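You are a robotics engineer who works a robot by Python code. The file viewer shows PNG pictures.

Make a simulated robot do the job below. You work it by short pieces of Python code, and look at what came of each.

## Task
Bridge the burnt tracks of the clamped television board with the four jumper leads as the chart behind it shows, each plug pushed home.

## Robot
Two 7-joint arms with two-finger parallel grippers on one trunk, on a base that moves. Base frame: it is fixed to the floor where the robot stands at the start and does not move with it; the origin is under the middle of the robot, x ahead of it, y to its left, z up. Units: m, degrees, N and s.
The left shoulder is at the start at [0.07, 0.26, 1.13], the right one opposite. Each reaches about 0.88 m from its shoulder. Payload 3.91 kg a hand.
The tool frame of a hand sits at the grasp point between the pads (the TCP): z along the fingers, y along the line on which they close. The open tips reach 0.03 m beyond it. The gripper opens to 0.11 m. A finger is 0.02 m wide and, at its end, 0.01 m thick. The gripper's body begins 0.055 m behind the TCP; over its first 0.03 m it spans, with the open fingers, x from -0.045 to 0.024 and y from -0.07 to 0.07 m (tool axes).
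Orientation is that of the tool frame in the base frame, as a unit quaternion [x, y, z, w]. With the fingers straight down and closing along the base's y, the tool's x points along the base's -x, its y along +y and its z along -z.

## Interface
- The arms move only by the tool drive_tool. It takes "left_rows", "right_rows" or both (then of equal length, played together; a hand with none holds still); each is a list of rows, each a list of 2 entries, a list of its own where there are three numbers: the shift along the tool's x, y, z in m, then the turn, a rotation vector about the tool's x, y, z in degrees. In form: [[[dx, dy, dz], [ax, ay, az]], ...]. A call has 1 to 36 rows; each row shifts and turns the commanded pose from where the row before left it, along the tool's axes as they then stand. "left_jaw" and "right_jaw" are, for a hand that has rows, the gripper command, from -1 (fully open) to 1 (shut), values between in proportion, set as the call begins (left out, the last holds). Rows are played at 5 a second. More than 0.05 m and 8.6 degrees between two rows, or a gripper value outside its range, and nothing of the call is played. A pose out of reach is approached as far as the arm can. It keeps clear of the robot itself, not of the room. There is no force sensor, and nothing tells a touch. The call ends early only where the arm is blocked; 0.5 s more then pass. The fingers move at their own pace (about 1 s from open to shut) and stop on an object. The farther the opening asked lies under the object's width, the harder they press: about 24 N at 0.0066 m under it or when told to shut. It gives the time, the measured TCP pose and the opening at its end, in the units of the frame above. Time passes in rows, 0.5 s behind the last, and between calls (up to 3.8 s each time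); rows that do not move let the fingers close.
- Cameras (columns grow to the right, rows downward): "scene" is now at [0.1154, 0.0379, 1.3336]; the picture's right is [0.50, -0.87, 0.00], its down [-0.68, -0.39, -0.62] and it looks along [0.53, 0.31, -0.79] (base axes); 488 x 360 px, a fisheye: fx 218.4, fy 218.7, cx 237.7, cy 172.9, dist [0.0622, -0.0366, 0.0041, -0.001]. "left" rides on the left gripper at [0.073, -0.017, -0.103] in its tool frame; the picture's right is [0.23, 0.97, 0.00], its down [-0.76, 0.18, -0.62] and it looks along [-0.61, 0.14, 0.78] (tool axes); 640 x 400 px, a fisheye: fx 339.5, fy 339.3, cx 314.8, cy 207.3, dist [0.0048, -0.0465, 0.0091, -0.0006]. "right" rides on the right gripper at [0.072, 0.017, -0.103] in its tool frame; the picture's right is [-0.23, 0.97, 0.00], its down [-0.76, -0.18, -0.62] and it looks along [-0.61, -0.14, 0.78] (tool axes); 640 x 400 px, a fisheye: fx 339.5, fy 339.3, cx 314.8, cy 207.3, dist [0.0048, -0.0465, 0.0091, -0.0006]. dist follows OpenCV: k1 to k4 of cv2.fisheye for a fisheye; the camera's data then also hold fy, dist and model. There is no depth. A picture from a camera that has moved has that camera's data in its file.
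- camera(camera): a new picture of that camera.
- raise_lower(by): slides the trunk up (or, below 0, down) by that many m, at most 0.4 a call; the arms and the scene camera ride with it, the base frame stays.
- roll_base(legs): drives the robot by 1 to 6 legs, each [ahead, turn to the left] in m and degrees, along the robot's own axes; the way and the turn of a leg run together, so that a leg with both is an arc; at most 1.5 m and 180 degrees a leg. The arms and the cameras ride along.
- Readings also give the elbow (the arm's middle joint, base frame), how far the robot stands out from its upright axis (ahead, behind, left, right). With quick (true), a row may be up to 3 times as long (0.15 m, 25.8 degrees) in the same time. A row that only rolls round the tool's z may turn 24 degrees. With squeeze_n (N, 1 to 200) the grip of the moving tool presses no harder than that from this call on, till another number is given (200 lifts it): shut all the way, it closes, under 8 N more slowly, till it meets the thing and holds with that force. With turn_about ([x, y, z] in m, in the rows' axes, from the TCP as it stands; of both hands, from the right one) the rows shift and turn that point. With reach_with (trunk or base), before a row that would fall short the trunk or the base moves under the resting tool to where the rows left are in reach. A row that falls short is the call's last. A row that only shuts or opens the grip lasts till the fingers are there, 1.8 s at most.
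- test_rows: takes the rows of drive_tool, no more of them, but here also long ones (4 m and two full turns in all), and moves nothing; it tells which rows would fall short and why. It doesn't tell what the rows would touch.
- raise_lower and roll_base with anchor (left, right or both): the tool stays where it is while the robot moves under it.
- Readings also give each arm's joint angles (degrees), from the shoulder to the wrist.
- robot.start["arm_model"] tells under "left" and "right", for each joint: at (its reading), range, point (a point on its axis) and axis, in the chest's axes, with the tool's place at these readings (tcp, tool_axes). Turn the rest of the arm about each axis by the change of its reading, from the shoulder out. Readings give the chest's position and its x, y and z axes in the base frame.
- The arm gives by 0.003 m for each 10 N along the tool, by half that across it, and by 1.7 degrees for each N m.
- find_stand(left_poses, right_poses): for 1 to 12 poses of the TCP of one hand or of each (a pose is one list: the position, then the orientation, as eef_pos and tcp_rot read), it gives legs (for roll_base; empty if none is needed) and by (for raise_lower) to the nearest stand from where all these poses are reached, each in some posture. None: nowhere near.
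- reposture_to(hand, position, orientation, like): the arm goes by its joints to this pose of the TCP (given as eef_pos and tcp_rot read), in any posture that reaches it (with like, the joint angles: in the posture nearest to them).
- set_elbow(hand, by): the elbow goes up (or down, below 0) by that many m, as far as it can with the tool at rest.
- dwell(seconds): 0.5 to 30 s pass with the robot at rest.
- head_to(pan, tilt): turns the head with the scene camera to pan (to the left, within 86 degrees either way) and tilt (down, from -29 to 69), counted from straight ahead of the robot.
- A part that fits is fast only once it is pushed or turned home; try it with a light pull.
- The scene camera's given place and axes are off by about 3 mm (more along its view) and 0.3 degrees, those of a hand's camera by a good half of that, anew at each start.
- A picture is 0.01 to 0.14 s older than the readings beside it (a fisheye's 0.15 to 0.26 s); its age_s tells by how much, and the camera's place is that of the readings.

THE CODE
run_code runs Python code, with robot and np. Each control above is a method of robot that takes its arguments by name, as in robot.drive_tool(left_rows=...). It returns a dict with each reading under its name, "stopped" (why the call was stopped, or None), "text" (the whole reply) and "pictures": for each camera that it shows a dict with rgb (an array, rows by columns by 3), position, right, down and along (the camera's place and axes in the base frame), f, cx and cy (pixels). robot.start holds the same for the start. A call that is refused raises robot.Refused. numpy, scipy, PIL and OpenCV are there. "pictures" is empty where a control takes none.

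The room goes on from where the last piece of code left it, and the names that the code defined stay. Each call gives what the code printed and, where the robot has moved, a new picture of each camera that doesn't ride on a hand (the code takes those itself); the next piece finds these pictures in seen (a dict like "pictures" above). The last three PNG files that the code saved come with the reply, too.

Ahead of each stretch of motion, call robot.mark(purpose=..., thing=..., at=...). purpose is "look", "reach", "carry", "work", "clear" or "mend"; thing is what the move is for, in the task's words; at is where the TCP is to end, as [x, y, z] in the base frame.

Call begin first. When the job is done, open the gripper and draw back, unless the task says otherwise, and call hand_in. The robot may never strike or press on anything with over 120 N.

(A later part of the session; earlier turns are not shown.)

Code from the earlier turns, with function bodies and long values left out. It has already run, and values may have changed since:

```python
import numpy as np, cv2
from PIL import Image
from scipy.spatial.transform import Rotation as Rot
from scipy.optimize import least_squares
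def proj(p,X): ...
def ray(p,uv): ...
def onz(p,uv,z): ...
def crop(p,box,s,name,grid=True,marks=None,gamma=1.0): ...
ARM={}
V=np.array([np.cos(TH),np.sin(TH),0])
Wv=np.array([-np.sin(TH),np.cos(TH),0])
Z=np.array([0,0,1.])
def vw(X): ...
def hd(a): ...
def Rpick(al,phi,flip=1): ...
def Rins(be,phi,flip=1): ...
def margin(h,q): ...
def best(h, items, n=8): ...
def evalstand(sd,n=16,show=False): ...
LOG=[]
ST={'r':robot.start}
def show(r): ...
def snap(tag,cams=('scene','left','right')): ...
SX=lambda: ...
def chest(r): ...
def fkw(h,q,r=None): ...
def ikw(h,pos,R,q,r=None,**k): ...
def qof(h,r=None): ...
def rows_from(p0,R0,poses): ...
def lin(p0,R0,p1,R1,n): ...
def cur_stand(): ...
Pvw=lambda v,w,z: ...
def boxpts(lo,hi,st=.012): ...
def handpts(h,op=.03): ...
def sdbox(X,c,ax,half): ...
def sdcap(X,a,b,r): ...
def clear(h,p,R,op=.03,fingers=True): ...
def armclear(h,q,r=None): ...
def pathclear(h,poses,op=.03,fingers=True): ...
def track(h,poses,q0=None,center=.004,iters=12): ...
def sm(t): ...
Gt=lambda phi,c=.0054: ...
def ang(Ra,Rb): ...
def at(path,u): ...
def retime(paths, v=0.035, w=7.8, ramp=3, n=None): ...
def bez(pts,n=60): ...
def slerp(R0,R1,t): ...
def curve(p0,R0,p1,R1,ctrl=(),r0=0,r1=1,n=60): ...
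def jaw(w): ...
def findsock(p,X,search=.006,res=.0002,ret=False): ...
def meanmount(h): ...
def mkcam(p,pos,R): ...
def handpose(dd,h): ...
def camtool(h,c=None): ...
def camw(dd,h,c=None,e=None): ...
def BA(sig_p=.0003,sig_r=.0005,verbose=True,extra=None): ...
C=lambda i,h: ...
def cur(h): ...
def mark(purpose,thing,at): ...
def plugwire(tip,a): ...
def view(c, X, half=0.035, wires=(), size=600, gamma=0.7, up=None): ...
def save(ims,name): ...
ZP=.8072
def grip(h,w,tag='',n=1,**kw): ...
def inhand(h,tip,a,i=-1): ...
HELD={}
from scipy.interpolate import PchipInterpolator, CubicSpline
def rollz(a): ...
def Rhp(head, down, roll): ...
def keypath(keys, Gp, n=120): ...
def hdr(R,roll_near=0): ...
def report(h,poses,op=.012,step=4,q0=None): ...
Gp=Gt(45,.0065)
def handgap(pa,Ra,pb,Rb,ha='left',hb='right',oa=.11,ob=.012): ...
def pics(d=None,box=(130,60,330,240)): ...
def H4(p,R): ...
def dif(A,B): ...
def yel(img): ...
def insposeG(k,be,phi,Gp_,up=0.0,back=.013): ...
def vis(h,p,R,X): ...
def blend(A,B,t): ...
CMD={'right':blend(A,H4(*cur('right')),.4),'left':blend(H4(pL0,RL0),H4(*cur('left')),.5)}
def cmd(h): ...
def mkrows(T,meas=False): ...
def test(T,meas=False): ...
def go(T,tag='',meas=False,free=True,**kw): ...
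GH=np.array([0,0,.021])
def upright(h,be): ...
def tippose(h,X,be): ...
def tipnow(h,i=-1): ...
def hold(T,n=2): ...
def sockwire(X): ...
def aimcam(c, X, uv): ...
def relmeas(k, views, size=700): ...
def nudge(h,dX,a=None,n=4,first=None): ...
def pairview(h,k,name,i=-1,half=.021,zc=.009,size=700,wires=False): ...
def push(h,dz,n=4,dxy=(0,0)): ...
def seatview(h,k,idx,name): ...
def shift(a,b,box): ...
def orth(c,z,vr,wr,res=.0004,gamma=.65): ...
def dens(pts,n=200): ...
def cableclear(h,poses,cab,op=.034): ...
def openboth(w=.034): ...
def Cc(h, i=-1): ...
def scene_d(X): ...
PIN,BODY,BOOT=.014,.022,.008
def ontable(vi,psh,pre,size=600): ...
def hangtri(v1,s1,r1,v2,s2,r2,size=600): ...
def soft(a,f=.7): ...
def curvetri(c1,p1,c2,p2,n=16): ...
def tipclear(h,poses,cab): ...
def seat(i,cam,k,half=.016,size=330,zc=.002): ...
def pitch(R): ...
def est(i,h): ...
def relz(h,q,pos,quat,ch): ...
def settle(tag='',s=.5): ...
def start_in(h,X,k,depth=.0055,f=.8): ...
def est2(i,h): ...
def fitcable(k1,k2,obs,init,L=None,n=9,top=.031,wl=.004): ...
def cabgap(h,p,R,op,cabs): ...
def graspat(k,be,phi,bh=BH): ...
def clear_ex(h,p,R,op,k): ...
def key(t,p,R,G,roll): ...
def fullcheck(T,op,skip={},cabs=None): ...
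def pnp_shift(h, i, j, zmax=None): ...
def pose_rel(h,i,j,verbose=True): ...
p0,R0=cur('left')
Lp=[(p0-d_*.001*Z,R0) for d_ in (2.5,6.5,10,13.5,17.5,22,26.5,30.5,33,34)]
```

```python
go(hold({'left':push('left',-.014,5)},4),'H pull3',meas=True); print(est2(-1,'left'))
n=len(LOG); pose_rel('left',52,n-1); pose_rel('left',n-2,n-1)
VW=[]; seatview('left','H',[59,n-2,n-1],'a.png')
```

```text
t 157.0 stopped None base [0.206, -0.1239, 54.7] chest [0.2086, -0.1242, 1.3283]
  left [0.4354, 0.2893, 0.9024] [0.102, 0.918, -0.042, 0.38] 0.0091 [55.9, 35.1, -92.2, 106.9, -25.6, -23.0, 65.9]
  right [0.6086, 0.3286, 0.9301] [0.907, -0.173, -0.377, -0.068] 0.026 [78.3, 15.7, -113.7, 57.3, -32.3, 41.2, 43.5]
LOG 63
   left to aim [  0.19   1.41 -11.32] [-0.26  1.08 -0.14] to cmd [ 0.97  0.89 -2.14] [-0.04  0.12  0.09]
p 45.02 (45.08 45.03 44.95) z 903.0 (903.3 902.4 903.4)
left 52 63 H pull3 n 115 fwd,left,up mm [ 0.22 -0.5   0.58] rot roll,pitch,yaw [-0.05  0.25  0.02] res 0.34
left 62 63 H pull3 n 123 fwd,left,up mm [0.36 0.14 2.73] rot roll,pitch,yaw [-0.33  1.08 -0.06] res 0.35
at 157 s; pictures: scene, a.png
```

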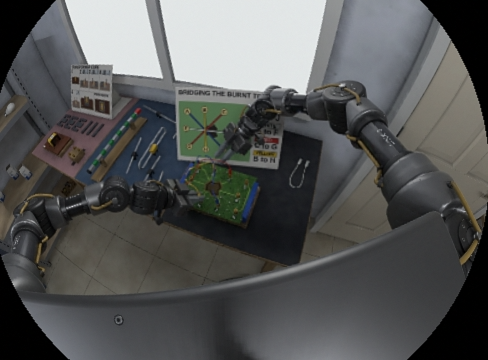

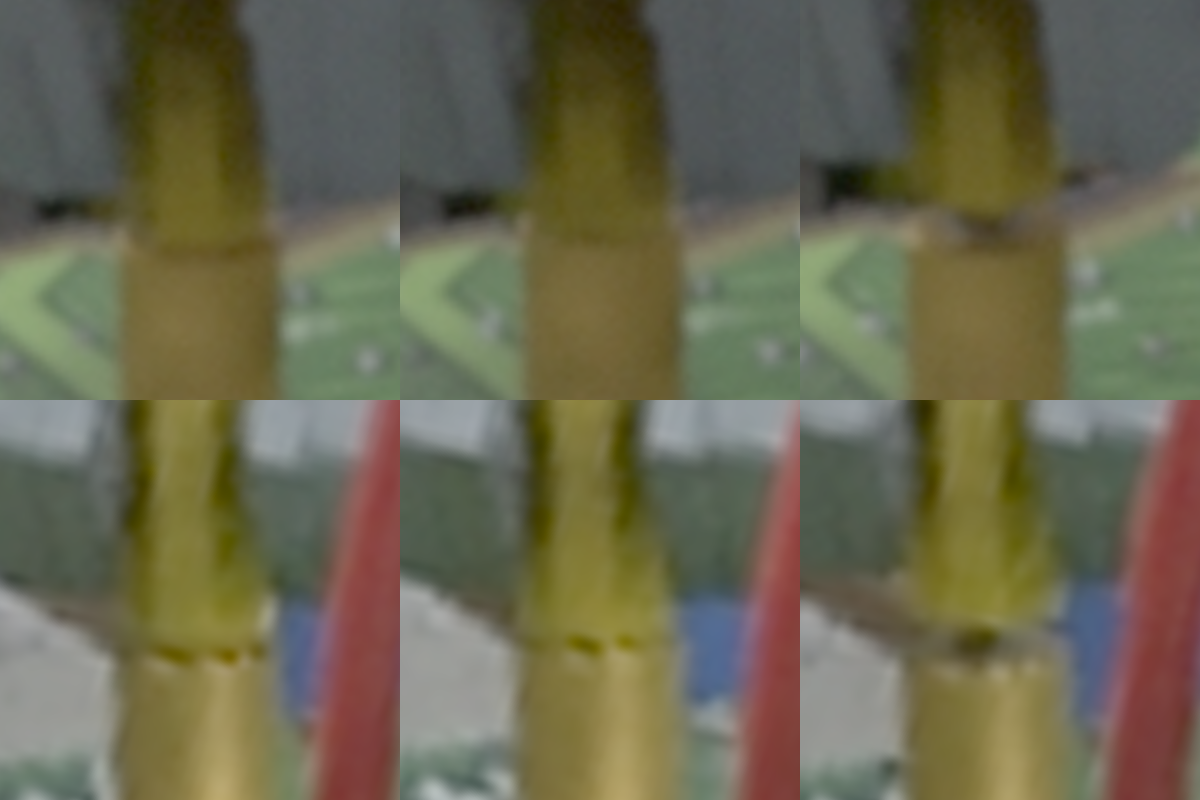

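```python
p0,R0=cur('left'); Lp=[(p0+d_*.001*Z,R0) for d_ in (3,9,15,19,20,18.5,15,11,7,2.5,-2.5,-7,-10,-11)]
mark('work','lift yellow plug H clear, press it home and try it with a light pull',p0-.003*Z)
go(hold({'left':Lp},2),'H in4',meas=True); print(est2(-1,'left')); x=pose_rel('left',62,len(LOG)-1)
if abs(x[2])<.0005:
    go(hold({'left':push('left',-.0088,4)},3),'H pull4',meas=True); print(est2(-1,'left'))
    n=len(LOG); pose_rel('left',52,n-1); pose_rel('left',n-2,n-1)
VW=[]; seatview('left','H',[59,len(LOG)-2,len(LOG)-1],'a.png')
```

```text
t 160.3 stopped None base [0.2059, -0.1239, 54.7] chest [0.2079, -0.1252, 1.3268]
  left [0.4345, 0.2902, 0.8979] [0.102, 0.916, -0.043, 0.385] 0.0091 [55.7, 35.3, -92.8, 106.2, -24.1, -22.1, 65.0]
  right [0.608, 0.3268, 0.9294] [0.907, -0.172, -0.377, -0.069] 0.026 [78.3, 15.7, -113.7, 57.4, -32.3, 41.2, 43.5]
LOG 64
   left to aim [-0.61 -1.    7.62] [-0.01 -0.83 -0.04] to cmd [ 0.34 -0.11  5.48] [-0.05 -0.71  0.05]
p 44.34 (44.27 44.40 44.34) z 899.0 (899.9 897.9 899.3)
left 62 64 H in4 n 119 fwd,left,up mm [ 0.14  0.13 -0.03] rot roll,pitch,yaw [-0.29  0.33 -0.19] res 0.25
t 161.8 stopped None base [0.206, -0.1239, 54.7] chest [0.2083, -0.1234, 1.3282]
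  left [0.4363, 0.2882, 0.9006] [0.103, 0.918, -0.044, 0.38] 0.0091 [56.2, 35.1, -92.7, 106.6, -25.4, -22.5, 66.0]
  right [0.6087, 0.3288, 0.9299] [0.907, -0.173, -0.377, -0.069] 0.026 [78.4, 15.8, -113.7, 57.5, -32.4, 41.2, 43.5]
LOG 65
   left to aim [ 0.57  0.91 -6.92] [-0.19  0.85 -0.15] to cmd [ 0.8   0.81 -1.43] [-0.24  0.14 -0.09]
p 45.04 (45.05 45.01 45.05) z 901.5 (901.8 900.6 902.1)
left 52 65 H pull4 n 110 fwd,left,up mm [ 0.15 -0.48 -1.71] rot roll,pitch,yaw [-0.08  0.28  0.03] res 0.39
left 64 65 H pull4 n 100 fwd,left,up mm [0.4  0.12 0.28] rot roll,pitch,yaw [-0.19  0.72 -0.06] res 0.2
at 162 s; pictures: scene, a.png
```

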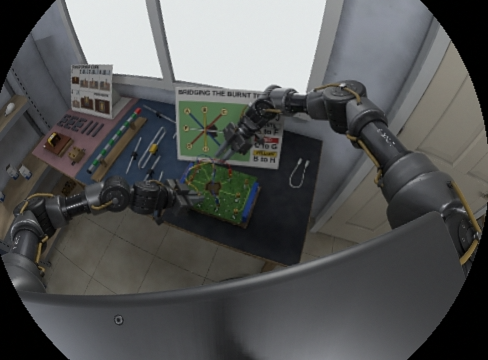

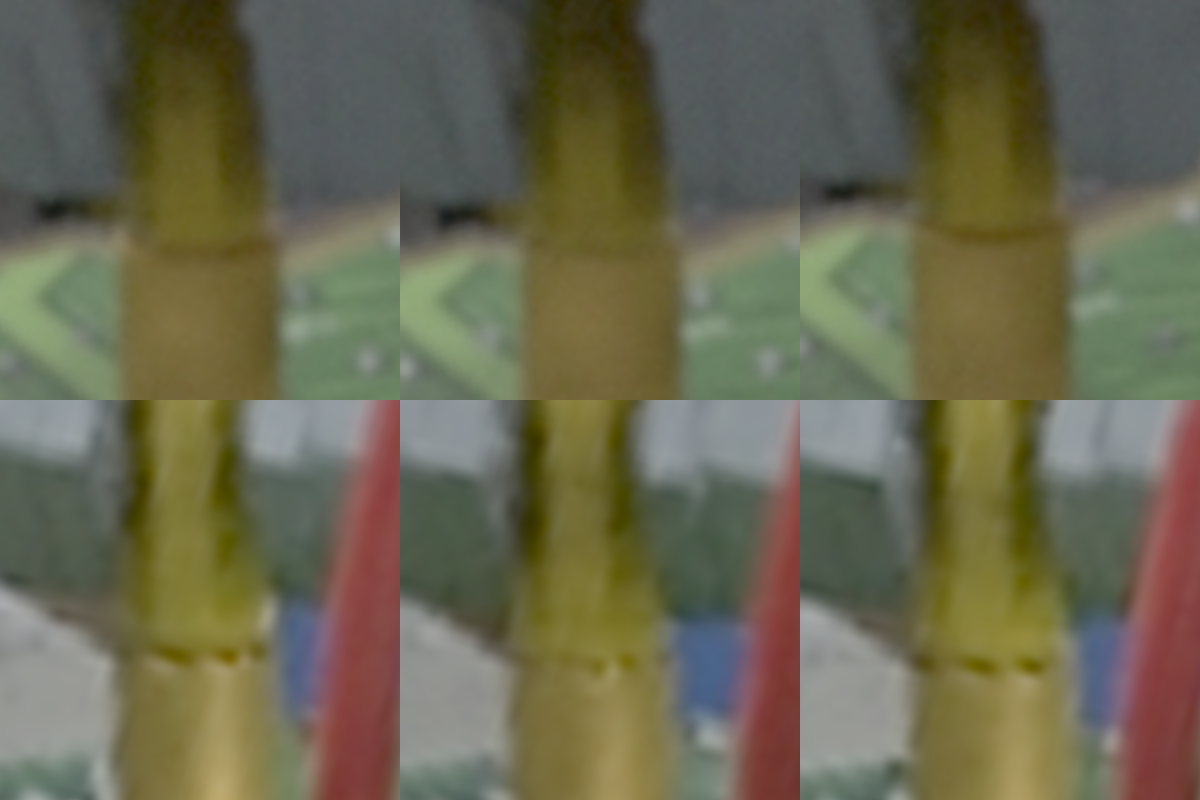

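```python
Image.fromarray(np.hstack([orth(LOG[i]['scene'],ZP,(.68,.96),(-.31,-.11),res=.00035) for i in (-1,-3)])).save('a.png')
acc=np.mean([LOG[i]['scene']['rgb'].astype(float) for i in range(56,66)],0).astype(np.uint8); cs2=dict(LOG[-1]['scene']); cs2['rgb']=acc
crop(cs2,(280,148,320,196),20,'s.png',gamma=.8)
```

```text
at 162 s; pictures: a.png, s.png
```

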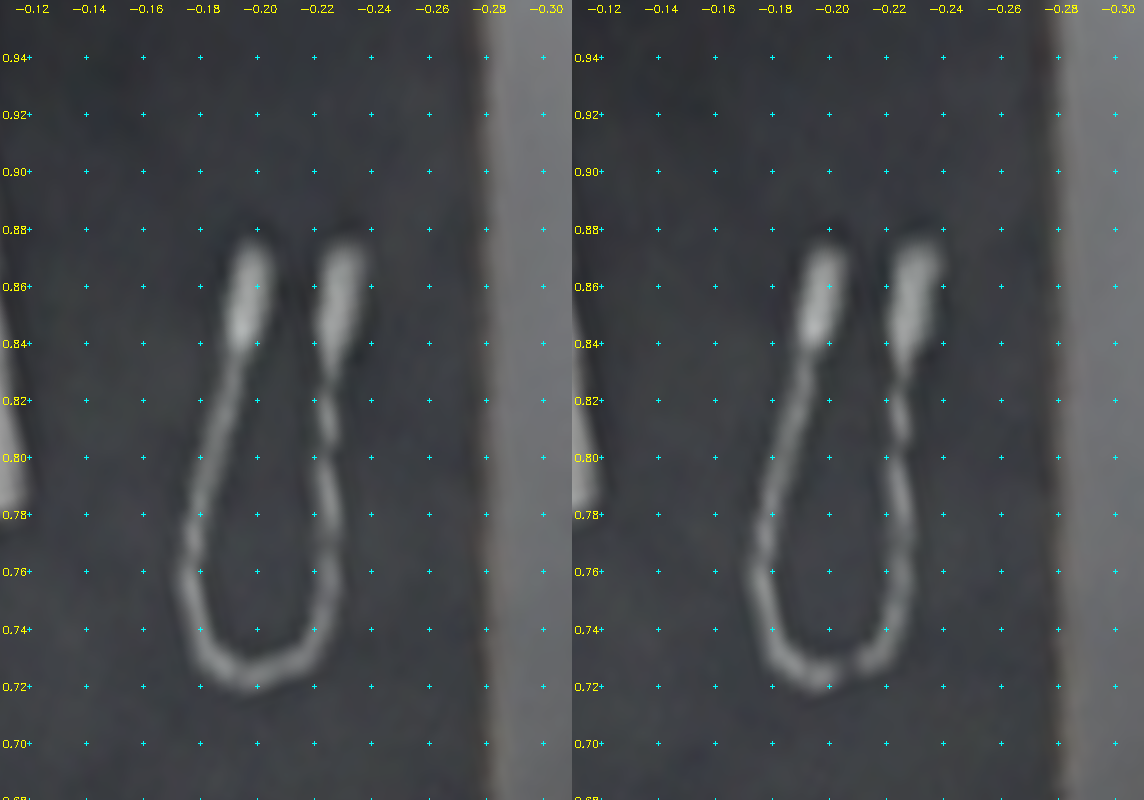

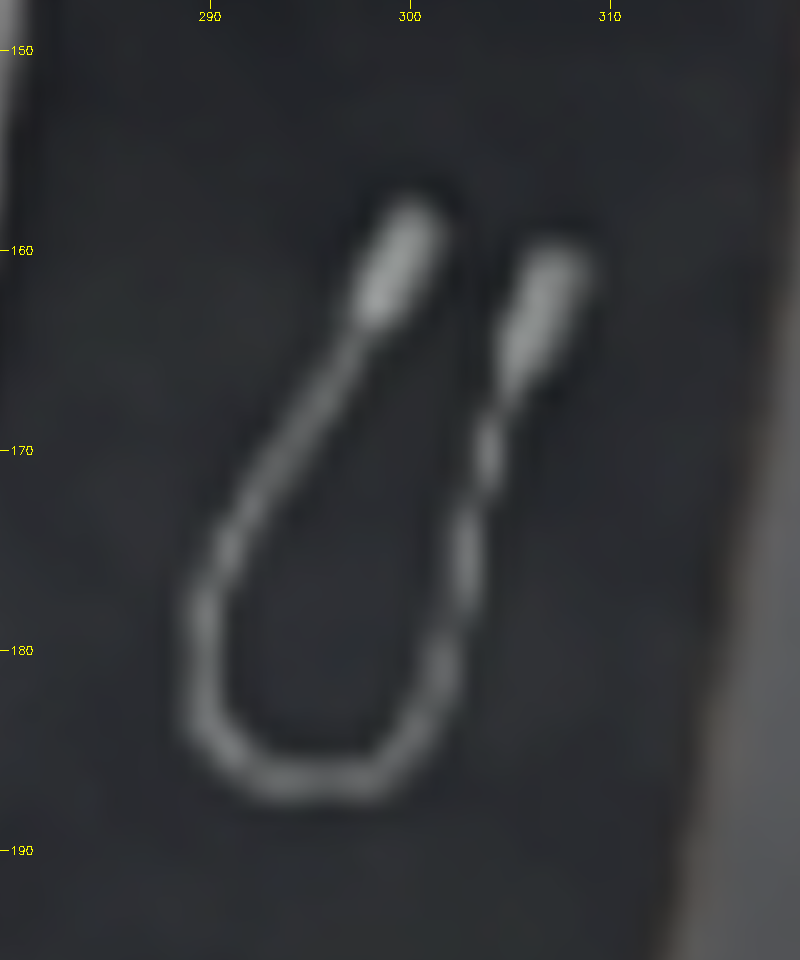

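```python
from scipy.spatial.transform import RotationSpline
def keypathR(keys,rots,G,n=140):
    # keys: (t, point); rots: (t0,t1,Ra,Rb) eased turns played one after the other
    t=np.array([k[0] for k in keys],float); f=PchipInterpolator(t,np.array([k[1] for k in keys])); out=[]
    for x in np.linspace(t[0],t[-1],n+1):
        R=rots[0][2]
        for t0,t1,Ra,Rb in rots:
            s=float(np.clip((x-t0)/(t1-t0),0,1)); s=.5*s+.5*sm(s); R=R@Rot.from_rotvec(Rot.from_matrix(Ra.T@Rb).as_rotvec()*s).as_matrix()
        out.append((f(x)-R@G,R))
    return out
shW=Pvw(.872,-.231,ZP); alW=22.3-8; RW=Rpick(alW,45); GW=Gt(45,.0056); pgW=shW-.013*hd(alW)-RW@GW; preW=pgW+.065*Z
pr,Rr=cmd('right'); print(vw(pr+Rr@GH),ang(Rr,RW))
kr=[(0,pr+Rr@GH),(.8,Pvw(.692,.055,.95)),(1.6,Pvw(.675,.015,.972)),(3,Pvw(.655,-.08,.985)),(4.5,Pvw(.68,-.18,.98)),(6,Pvw(.78,-.225,.94)),(7.2,preW+RW@GH)]
PR=keypathR(kr,[(1.2,6.9,Rr,RW)],GH,140)
pl,Rl=cmd('left'); pl=pl-.0012*Z
Rw=Rins(-45+22.3,50); hangG=Pvw(.547,.071,1.055); wait=hangG-.10*hd(-45+22.3)+.02*Z
kl=[(0,pl+Rl@GH),(1,pl+Rl@GH-.04*Rl[:,2]),(3,Pvw(.478,.135,1.0)),(5,wait),(7.2,wait)]
PL=keypathR(kl,[(1,4.5,Rl,Rw)],GH,140)
T=retime({'left':PL,'right':PR},v=.03,w=7.5,ramp=3)
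fullcheck(T,{'left':.026,'right':.026},{'left':'HH','right':'BB'})
qs,_=track('right',T['right']); print(np.degrees(qs[::3]).round(0))
CMD['left']=H4(pl,Rl); print(test(T)); CMD['left']=H4(pl+.0012*Z,Rl)
m,q=best('right',[(cur_stand(),pgW,RW)]); print(m,q)
```

```text
[0.677 0.083] 95.47960946018469
left n 22 err 0.0 margin 18.3 q [ 84.  46. -88. 126. -50.  -6.  88.] {'table': 0.074, 'board': 0.014, 'chart': 0.202, 'rods': 0.116, 'sock': 0.019} {'table': 0.177, 'board': 0.144, 'chart': 0.317, 'wall': 0.538, 'rods': 0.169, 'sock': 0.118}
   cab [0.011, 0.012, 0.012, 0.016, 0.029, 0.045, 0.061, 0.076, 0.09, 0.106, 0.121, 0.135, 0.146, 0.151, 0.151, 0.151, 0.151, 0.151, 0.151, 0.151, 0.151, 0.151]
   chart [0.202, 0.208, 0.221, 0.234, 0.246, 0.258, 0.268, 0.276, 0.283, 0.29, 0.297, 0.303, 0.308, 0.31, 0.31, 0.31, 0.31, 0.31, 0.31, 0.31, 0.31, 0.31]
right n 22 err 0.0 margin 9.6 q [  86.   30. -137.   94.  -55.  -50.   19.] {'table': 0.067, 'board': 0.041, 'chart': 0.025, 'rods': 0.175, 'sock': 0.022} {'table': 0.169, 'board': 0.162, 'chart': 0.03, 'wall': 0.123, 'rods': 0.306, 'sock': 0.146}
   cab [0.012, 0.016, 0.017, 0.031, 0.045, 0.058, 0.078, 0.1, 0.121, 0.146, 0.17, 0.19, 0.197, 0.195, 0.195, 0.198, 0.205, 0.208, 0.207, 0.208, 0.21, 0.211]
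   chart [0.026, 0.025, 0.03, 0.049, 0.072, 0.092, 0.111, 0.131, 0.15, 0.169, 0.172, 0.168, 0.159, 0.144, 0.127, 0.115, 0.108, 0.102, 0.087, 0.069, 0.061, 0.06]
gap 0.112
[[  78.   16. -113.   58.  -32.   40.   43.]
 [  83.   26. -110.   71.  -36.   37.   44.]
 [  91.   35. -113.   97.  -44.   18.   45.]
 [  99.   38. -118.  115.  -54.   -2.   46.]
 [ 102.   36. -125.  124.  -65.  -20.   49.]
 [  98.   32. -132.  118.  -70.  -36.   44.]
 [  90.   30. -137.  103.  -65.  -50.   31.]
 [  86.   30. -137.   94.  -55.  -50.   19.]]
every row is in reach
[46.94202027] [[ 48.32881515  42.99888689 -83.87346524  85.26955085 -31.80426758
  -68.05797973 -40.19657787]]
at 162 s; pictures: scene
```

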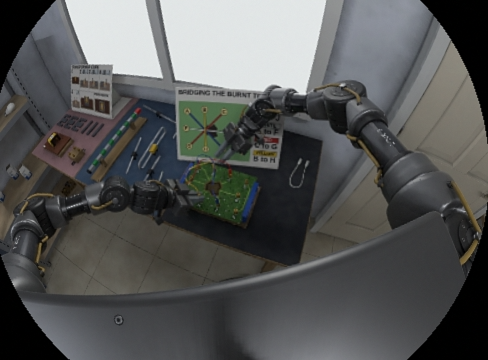

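```python
print({h:(np.degrees(ARM[h]['lo']).round(),np.degrees(ARM[h]['hi']).round()) for h in ARM})
for i in (33,34,37,38,41,43):
    for h in ('left','right'):
        p,R=handpose(LOG[i],h); print(i,h,vw(p+R@GH),round((p+R@GH)[2],3),np.round(hdr(R,90 if h=='right' else -90),0),LOG[i]['r'][h+'_joint angles'],LOG[i]['r'][h+'_elbow'])
print(ST['r']['right_elbow'],ST['r']['left_elbow'])
kr=[(0,pr+Rr@GH),(.8,Pvw(.692,.055,.948)),(1.6,Pvw(.68,.015,.962)),(3,Pvw(.675,-.08,.945)),(4.5,Pvw(.71,-.185,.925)),(6,Pvw(.79,-.228,.915)),(7.2,preW+RW@GH)]
PR=keypathR(kr,[(1.2,6.9,Rr,RW)],GH,140)
Rw=Rins(-55+22.3,45); wait=hangG-.10*hd(-55+22.3)+.01*Z
kl=[(0,pl+Rl@GH),(1,pl+Rl@GH-.04*Rl[:,2]),(3,Pvw(.49,.14,1.0)),(5,wait),(7.2,wait)]
PL=keypathR(kl,[(1,4.5,Rl,Rw)],GH,140)
T=retime({'left':PL,'right':PR},v=.03,w=7.5,ramp=3)
fullcheck(T,{'left':.026,'right':.026},{'left':'HH','right':'BB'})
for c_ in (.004,.02):
    qs,_=track('right',T['right'],center=c_); print(np.degrees(qs[::3]).round(0),margin('right',qs).min(),armclear('right',qs))
```

```text
{'left': (array([ -66.,  -23., -147.,    2.,  -84., -115., -172.]), array([170., 147., 147., 144.,  84., 115., 172.])), 'right': (array([ -66.,  -23., -147.,    2.,  -84., -115., -172.]), array([170., 147., 147., 144.,  84., 115., 172.]))}
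33 left [0.523 0.157] 0.884 [   4.   45. -180.] [53.5, 40.3, -92.4, 108.4, -17.4, -31.7, 71.1] [0.0024, 0.4115, 1.1418]
33 right [0.657 0.037] 0.884 [115.  52. 180.] [72.2, 31.0, -108.8, 95.5, -23.2, -15.5, 81.2] [0.7842, -0.0534, 1.2188]
34 left [0.559 0.238] 1.071 [ -52.   50. -180.] [92.2, 31.2, -100.9, 76.3, -58.0, 38.4, 37.2] [0.091, 0.4571, 1.3352]
34 right [ 0.7   -0.239] 0.879 [-160.   50.   -0.] [78.7, 33.2, -121.6, 60.7, -72.1, 44.8, 148.0] [0.7978, -0.0611, 1.2511]
37 left [0.558 0.238] 1.071 [ -52.   50. -180.] [92.5, 31.2, -101.5, 76.4, -57.5, 38.6, 37.5] [0.0926, 0.4565, 1.3388]
37 right [ 0.663 -0.201] 1.157 [172.  55. -65.] [108.5, 56.8, -102.5, 108.4, -72.0, 41.9, 146.7] [0.8354, -0.209, 1.3973]
38 left [0.558 0.238] 1.072 [ -52.   50. -180.] [92.8, 31.3, -101.4, 76.5, -57.7, 38.8, 37.7] [0.0938, 0.4561, 1.3373]
38 right [0.567 0.025] 1.275 [135.  58. 180.] [119.7, 29.7, -93.1, 114.5, -55.4, 21.9, 109.0] [0.7635, -0.0654, 1.4949]
41 left [0.537 0.138] 1.054 [ -46.   50. -180.] [85.3, 33.6, -92.2, 99.9, -52.5, 17.4, 59.3] [0.0786, 0.4573, 1.2996]
41 right [0.567 0.025] 1.274 [135.  58. 180.] [119.6, 29.7, -93.0, 114.6, -55.4, 21.8, 109.1] [0.7657, -0.0647, 1.4964]
43 left [0.56  0.076] 1.057 [ -46.   50. -180.] [84.5, 26.2, -91.0, 100.7, -51.5, 11.8, 66.3] [0.1256, 0.4476, 1.2956]
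43 right [0.567 0.025] 1.274 [135.  58. 180.] [119.4, 29.8, -93.1, 114.8, -55.3, 21.6, 109.1] [0.7628, -0.065, 1.4974]
[0.7307, 0.0296, 1.2362] [0.0367, 0.4149, 1.1457]
left n 20 err 0.0 margin 26.8 q [ 81.  47. -88. 116. -45.   7.  71.] {'table': 0.074, 'board': 0.014, 'chart': 0.202, 'rods': 0.116, 'sock': 0.019} {'table': 0.177, 'board': 0.144, 'chart': 0.317, 'wall': 0.536, 'rods': 0.169, 'sock': 0.118}
   cab [0.011, 0.012, 0.012, 0.016, 0.031, 0.047, 0.064, 0.078, 0.092, 0.107, 0.121, 0.131, 0.138, 0.139, 0.139, 0.139, 0.139, 0.139, 0.139, 0.139]
   chart [0.202, 0.209, 0.223, 0.236, 0.246, 0.255, 0.263, 0.269, 0.274, 0.28, 0.285, 0.289, 0.291, 0.291, 0.291, 0.291, 0.291, 0.291, 0.291, 0.291]
right n 20 err 0.0 margin 10.1 q [  86.   31. -136.   94.  -55.  -50.   19.] {'table': 0.067, 'board': 0.041, 'chart': 0.026, 'rods': 0.175, 'sock': 0.022} {'table': 0.169, 'board': 0.162, 'chart': 0.031, 'wall': 0.123, 'rods': 0.306, 'sock': 0.146}
   cab [0.012, 0.015, 0.017, 0.032, 0.043, 0.055, 0.075, 0.099, 0.126, 0.153, 0.165, 0.173, 0.177, 0.185, 0.195, 0.205, 0.207, 0.208, 0.21, 0.211]
   chart [0.026, 0.026, 0.031, 0.049, 0.069, 0.081, 0.094, 0.11, 0.124, 0.128, 0.123, 0.118, 0.11, 0.104, 0.101, 0.1, 0.089, 0.07, 0.061, 0.06]
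gap 0.112
[[  78.   16. -113.   58.  -32.   40.   43.]
 [  83.   26. -111.   72.  -36.   37.   43.]
 [  90.   35. -116.   95.  -43.   15.   41.]
 [  94.   38. -122.  110.  -52.   -7.   38.]
 [  95.   36. -128.  114.  -60.  -27.   38.]
 [  92.   32. -135.  109.  -66.  -45.   35.]
 [  86.   30. -137.   94.  -55.  -50.   20.]] 10.094581828684266 {'table': 0.169, 'board': 0.162, 'chart': 0.031, 'wall': 0.123, 'rods': 0.306, 'sock': 0.146}
[[  78.   16. -112.   58.  -34.   40.   42.]
 [  82.   26. -108.   71.  -40.   36.   41.]
 [  87.   35. -111.   94.  -48.   14.   39.]
 [  91.   40. -116.  109.  -56.   -8.   37.]
 [  92.   38. -123.  114.  -64.  -28.   37.]
 [  89.   34. -130.  109.  -69.  -46.   34.]
 [  81.   35. -126.   94.  -59.  -54.   13.]] 15.074387146871091 {'table': 0.169, 'board': 0.162, 'chart': 0.031, 'wall': 0.123, 'rods': 0.306, 'sock': 0.146}
at 162 s; pictures: none, as the robot has not moved
```

```python
mark('clear','yellow plug in H',pl-.04*Rl[:,2])
p0,R0=cur('left')
r=robot.drive_tool(left_rows=rows_from(p0,R0,[(p0-.0012*Z,R0)]*3),left_jaw=jaw(.026)); ST['r']=r; show(r); CMD['left']=H4(pl,Rl)
if r['left_gripper_width']>.02:
    mark('reach','white lead plug',preW)
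    go(hold(T,3),'w pre')
    VW=[]; save([view(Cc('right'),shW-.013*hd(alW),.045,plugwire(shW+PIN*hd(alW),hd(alW)),size=700,up=hd(alW)),view(Cc('right'),shW-.013*hd(alW),.045,size=700,up=hd(alW))],'a.png')
    Image.fromarray(LOG[-1]['right']['rgb']).resize((1280,800),Image.LANCZOS).save('r.png'); Image.fromarray(LOG[-1]['left']['rgb']).resize((1280,800),Image.LANCZOS).save('l.png')
```

```text
t 163.1 stopped None base [0.206, -0.1239, 54.7] chest [0.208, -0.1237, 1.3283]
  left [0.4352, 0.2906, 0.901] [0.103, 0.917, -0.041, 0.382] 0.0261 [56.2, 35.4, -92.6, 106.9, -25.1, -22.7, 65.6]
  right [0.6083, 0.3286, 0.9297] [0.907, -0.172, -0.377, -0.068] 0.026 [78.4, 15.7, -113.7, 57.4, -32.3, 41.2, 43.5]
t 167.8 stopped None base [0.206, -0.1239, 54.7] chest [0.2081, -0.1242, 1.3292]
  left [0.3816, 0.3345, 1.0791] [0.26, 0.886, -0.107, 0.369] 0.0261 [79.4, 46.9, -87.2, 116.0, -46.1, 6.7, 70.6]
  right [0.8689, 0.1107, 0.8941] [0.918, 0.116, 0.376, -0.049] 0.026 [80.3, 36.0, -124.5, 92.8, -57.2, -53.9, 10.2]
LOG 66
   left to aim [ 1.09 -0.33 -0.01] [-0.06 -0.26  0.11] to cmd [ 1.09 -0.33 -0.01] [-0.06 -0.26  0.11]
   right to aim [ 1.43 -0.82 -0.69] [-0.1   0.46  0.28] to cmd [ 1.43 -0.82 -0.69] [-0.1   0.46  0.28]
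at 168 s; pictures: scene, a.png, r.png, l.png
```

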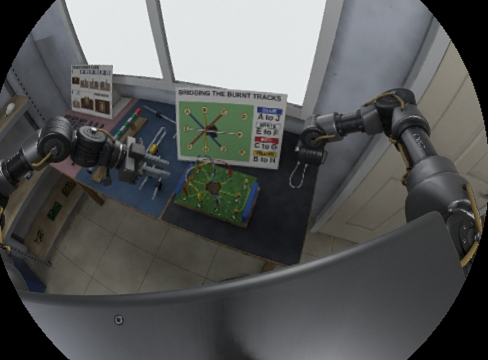

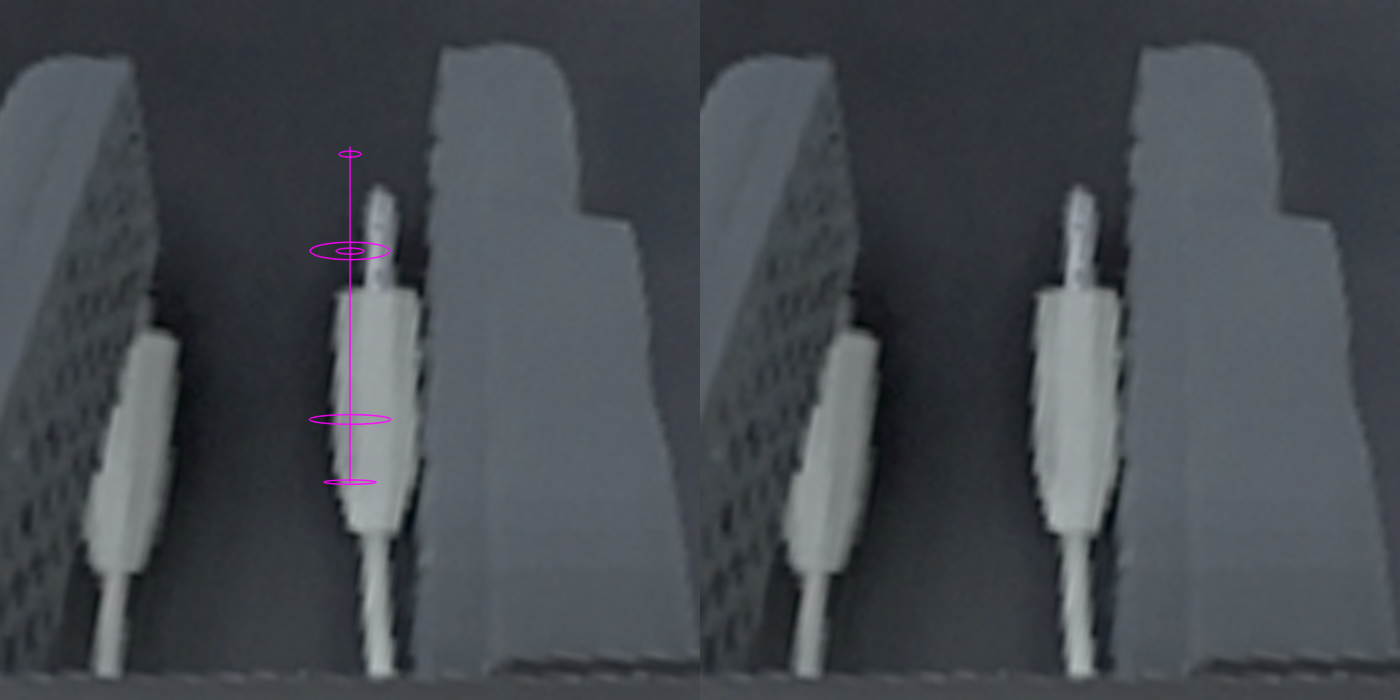

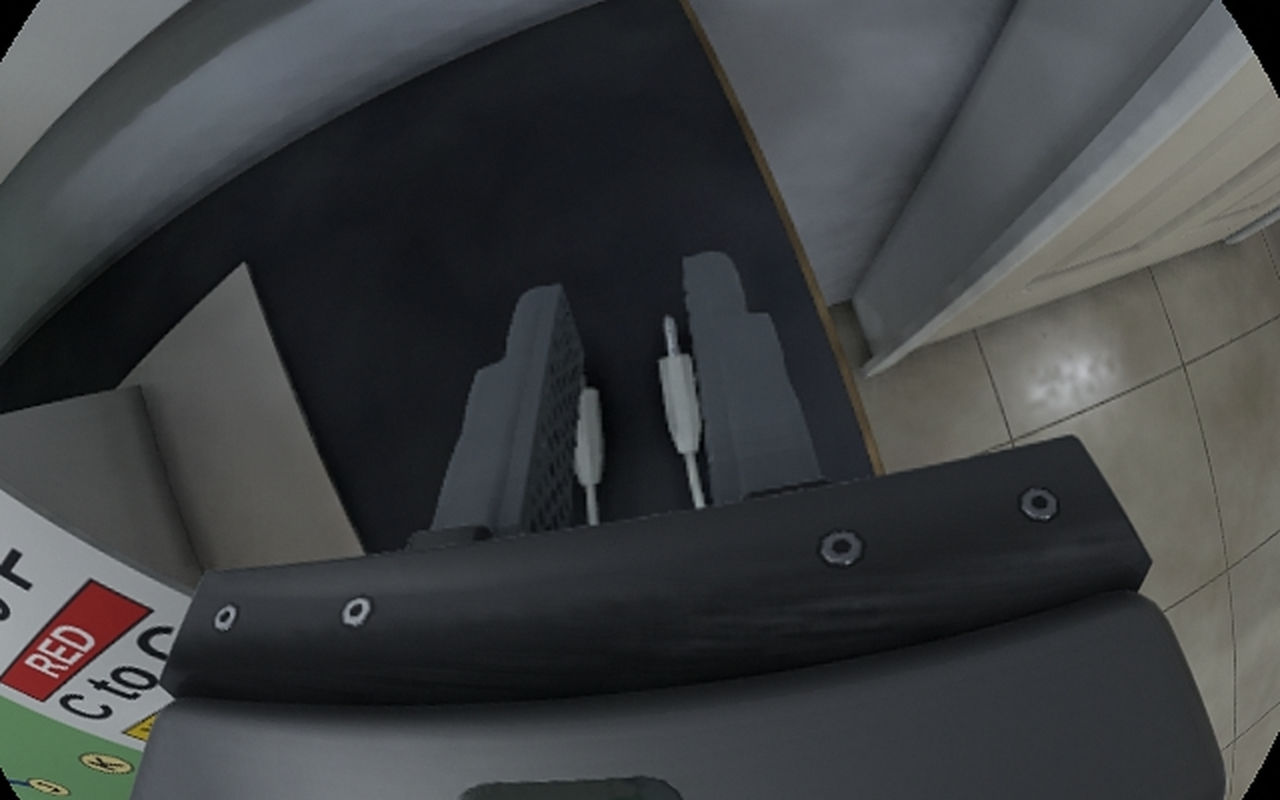

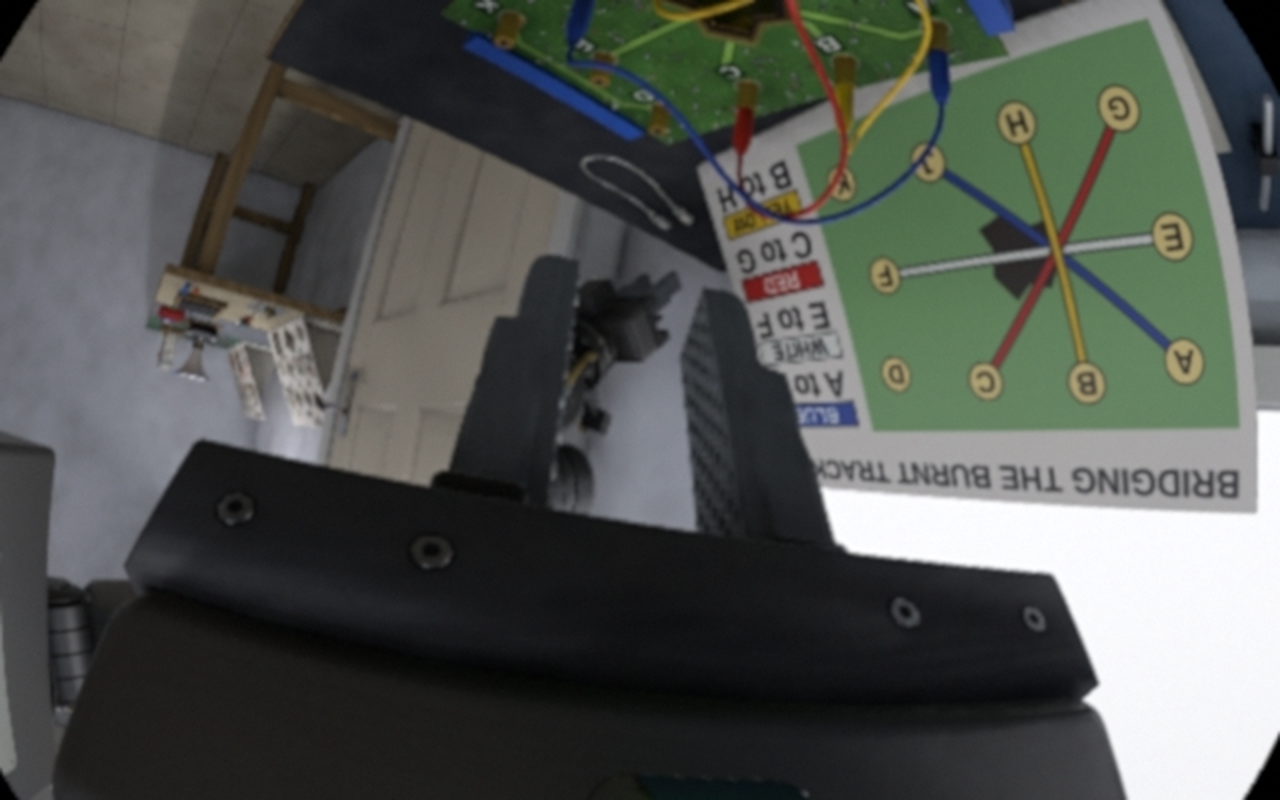

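```python
shW,alW,Lw=ontable(1,(378,294),(374,532),size=700); s2,a2,_=ontable(1,(148,335),(116,570),size=700); print(vw(shW),alW,Lw,vw(s2),a2,np.linalg.norm(s2-shW))
RW=Rpick(alW,45); pgW=shW-.013*hd(alW)-RW@GW
p0,R0=cmd('right'); T=retime({'right':curve(p0,R0,pgW,RW,ctrl=[pgW+.04*Z],r1=.6)},v=.02,n=5,ramp=2)
print(clear('right',pgW,RW,.021),armclear('right',track('right',T['right'])[0]))
mark('reach','white lead plug',pgW)
go(hold(T,1),'w at',right_jaw=jaw(.021))
VW=[]; save([view(Cc('right'),shW-.013*hd(alW),.035,plugwire(shW+PIN*hd(alW),hd(alW)),size=700,up=hd(alW))],'a.png')
```

```text
[ 0.866 -0.234] 13.197545639825297 0.030587963689434023 [ 0.865 -0.203] 7.634286242442013 0.030384517389064454
{'table': 0.002, 'board': 0.11, 'chart': 0.046, 'wall': 0.13, 'rods': 0.414, 'sock': 0.142} {'table': 0.104, 'board': 0.116, 'chart': 0.113, 'wall': 0.132, 'rods': 0.427, 'sock': 0.145}
t 169.3 stopped None base [0.206, -0.1239, 54.7] chest [0.2076, -0.1244, 1.3296]
  left [0.3813, 0.3344, 1.0792] [0.26, 0.886, -0.107, 0.369] 0.0261 [79.4, 46.9, -87.2, 116.0, -46.0, 6.6, 70.5]
  right [0.8631, 0.1066, 0.8298] [0.918, 0.107, 0.38, -0.041] 0.0202 [71.1, 33.3, -122.8, 83.6, -48.5, -56.1, 3.7]
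LOG 67
   right to aim [-1.53  0.61  0.86] [-0.35 -0.04 -0.02] to cmd [-1.53  0.61  0.86] [-0.35 -0.04 -0.02]
at 169 s; pictures: scene, a.png
```

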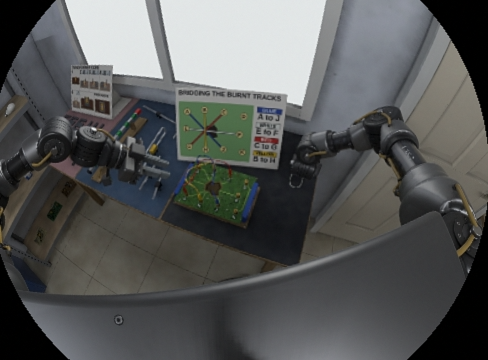

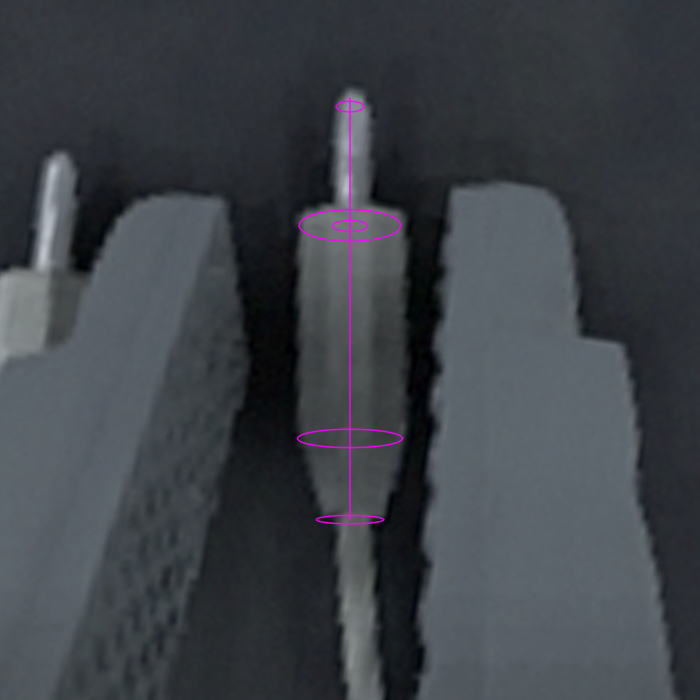

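```python
grip('right',0,'w closed',n=2)
p0,R0=cmd('right'); HELD['right']=((R0.T@(shW+(PIN+.0005)*hd(alW)-p0))*[1,0,1],R0.T@hd(alW)); print(HELD['right'],Gp)
VW=[]; save([view(Cc('right'),shW-.013*hd(alW),.035,plugwire(p0+R0@HELD['right'][0],R0@HELD['right'][1]),size=700,up=hd(alW))],'a.png')
Gh=Pvw(.567,.025,1.285); Rh=Rhp(138,56,180)
kr=[(0,p0+R0@Gp),(1,Pvw(.845,-.232,.87)),(2.6,Pvw(.80,-.228,1.0)),(4.2,Pvw(.745,-.205,1.13)),(5.8,Pvw(.67,-.13,1.24)),(8,Gh)]
PR=keypathR(kr,[(.8,7.8,R0,Rh)],Gp,160)
T=retime({'right':PR},v=.028,w=7,ramp=5)
qs=report('right',T['right'],step=3); print(test(T)); print([handgap(*cmd('left'),*x,oa=.03) for x in T['right']][-3:])
```

```text
t 170.0 stopped None base [0.206, -0.1239, 54.7] chest [0.2078, -0.124, 1.3296]
  left [0.3814, 0.3346, 1.0791] [0.26, 0.886, -0.107, 0.369] 0.0261 [79.4, 46.9, -87.2, 116.0, -46.0, 6.6, 70.5]
  right [0.863, 0.1066, 0.8298] [0.919, 0.105, 0.378, -0.043] 0.009 [71.2, 33.6, -123.0, 84.0, -47.8, -56.0, 3.6]
LOG 68
(array([0.01351798, 0.        , 0.0459511 ]), array([ 7.07258394e-01, -8.86073298e-05,  7.06955131e-01])) [-0.00540381  0.          0.02540381]
right n 30 err 0.0 margin 1.1
[[  71.   34. -122.   84.  -48.  -56.    3.]
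 [  73.   37. -116.   91.  -59.  -59.    7.]
 [  80.   41. -108.  103.  -79.  -50.   24.]
 [  95.   43. -112.  114.  -83.  -32.   37.]
 [ 107.   46. -109.  118.  -83.  -12.   43.]
 [ 116.   49. -104.  119.  -83.    7.   50.]
 [ 121.   47.  -99.  117.  -80.   22.   61.]
 [ 121.   45.  -94.  117.  -72.   28.   79.]
 [ 118.   40.  -90.  116.  -63.   27.   96.]
 [ 117.   33.  -89.  114.  -58.   24.  104.]
 [ 117.   32.  -90.  114.  -57.   23.  105.]]
{'table': 0.002, 'board': 0.11, 'chart': 0.046, 'wall': 0.131, 'rods': 0.413, 'sock': 0.142} {'table': 0.105, 'board': 0.116, 'chart': 0.113, 'wall': 0.129, 'rods': 0.427, 'sock': 0.145}
every row is in reach
[0.214, 0.21, 0.21]
at 170 s; pictures: scene, a.png
```

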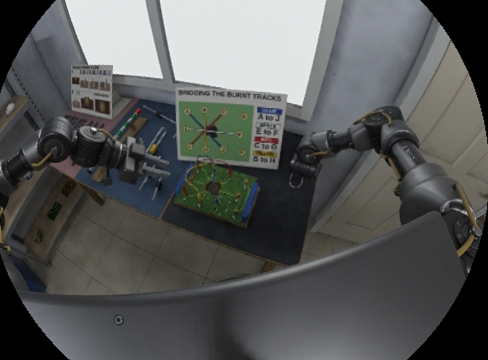

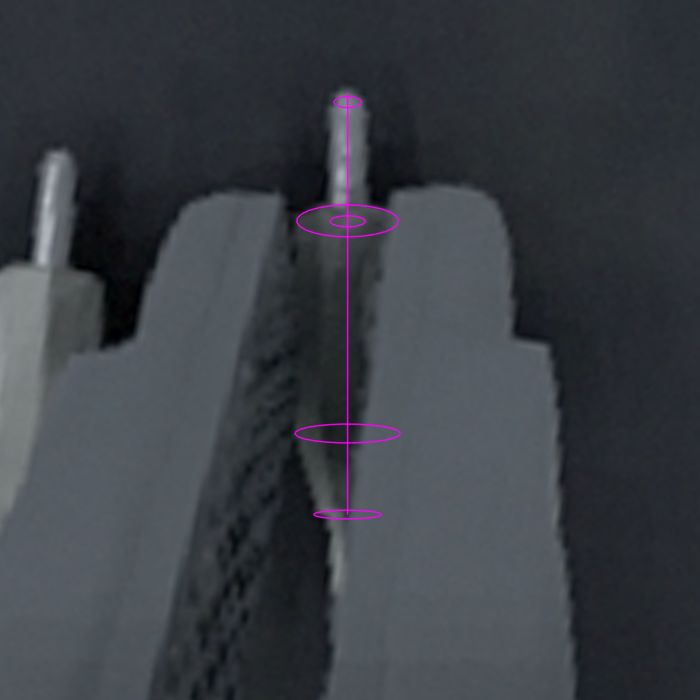

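```python
h0=hdr(R0,0); res_={}
pts=[(0,p0+R0@Gp),(1,Pvw(.845,-.232,.87)),(2.6,Pvw(.80,-.228,1.0)),(4.2,Pvw(.745,-.205,1.13)),(5.8,Pvw(.67,-.13,1.24)),(8,Gh)]
for name,ors in {'a':[h0,(16,46,3),(45,50,40),(85,52,95),(118,54,148),(138,56,180)],'b':[h0,(18,47,5),(60,58,60),(110,55,135),(132,54,170),(138,56,180)],'c':[h0,(18,47,5),(55,50,55),(100,48,120),(128,52,165),(138,56,180)],'d':[h0,(15,45,2),(35,42,30),(70,44,80),(110,50,138),(138,56,180)]}.items():
    P_=keypath([(t,x,*o) for (t,x),o in zip(pts,ors)],Gp,160); T=retime({'right':P_},v=.028,w=7.5,ramp=5); qs,es=track('right',T['right'],center=.02); res_[name]=T
    print(name,len(qs),'margin',margin('right',qs).round(0)[::2],es.max().round(4),pathclear('right',T['right'],.012)['chart'],armclear('right',qs)['wall'])
```

```text
a 30 margin [27. 32. 22. 20. 24. 17. 14. 14. 15. 17. 19. 21. 25. 28. 29.] 0.0 0.046 0.137
b 31 margin [27. 33. 26. 30. 28. 24. 24. 26. 22. 20. 21. 24. 25. 27. 29. 29.] 0.0 0.046 0.108
c 31 margin [27. 33. 26. 31. 24. 20. 19. 19. 20. 22. 21. 22. 24. 27. 29. 29.] 0.0 0.046 0.127
d 30 margin [27. 32. 19.  8.  5. 12.  7.  5.  6. 10. 14. 18. 23. 28. 29.] 0.0 0.046 0.14
at 170 s; pictures: none, as the robot has not moved
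```

```python
T=res_['b']; mark('carry','white lead',T['right'][-1][0])
go(hold(T,4),'w over')
pics(box=(130,60,330,240))
```

```text
t 177.1 stopped None base [0.206, -0.1239, 54.7] chest [0.208, -0.1239, 1.3272]
  left [0.3814, 0.3347, 1.0791] [0.26, 0.886, -0.107, 0.369] 0.0261 [79.5, 46.9, -87.1, 116.0, -46.1, 6.7, 70.7]
  right [0.5316, 0.2241, 1.3042] [0.891, -0.345, -0.277, -0.105] 0.009 [115.8, 32.2, -87.0, 114.0, -58.8, 23.1, 104.2]
LOG 69
   right to aim [ 1.24 -0.44 -0.92] [ 0.24  0.37 -0.3 ] to cmd [ 1.24 -0.44 -0.92] [ 0.24  0.37 -0.3 ]
at 177 s; pictures: scene, r.png, l.png, s.png
```

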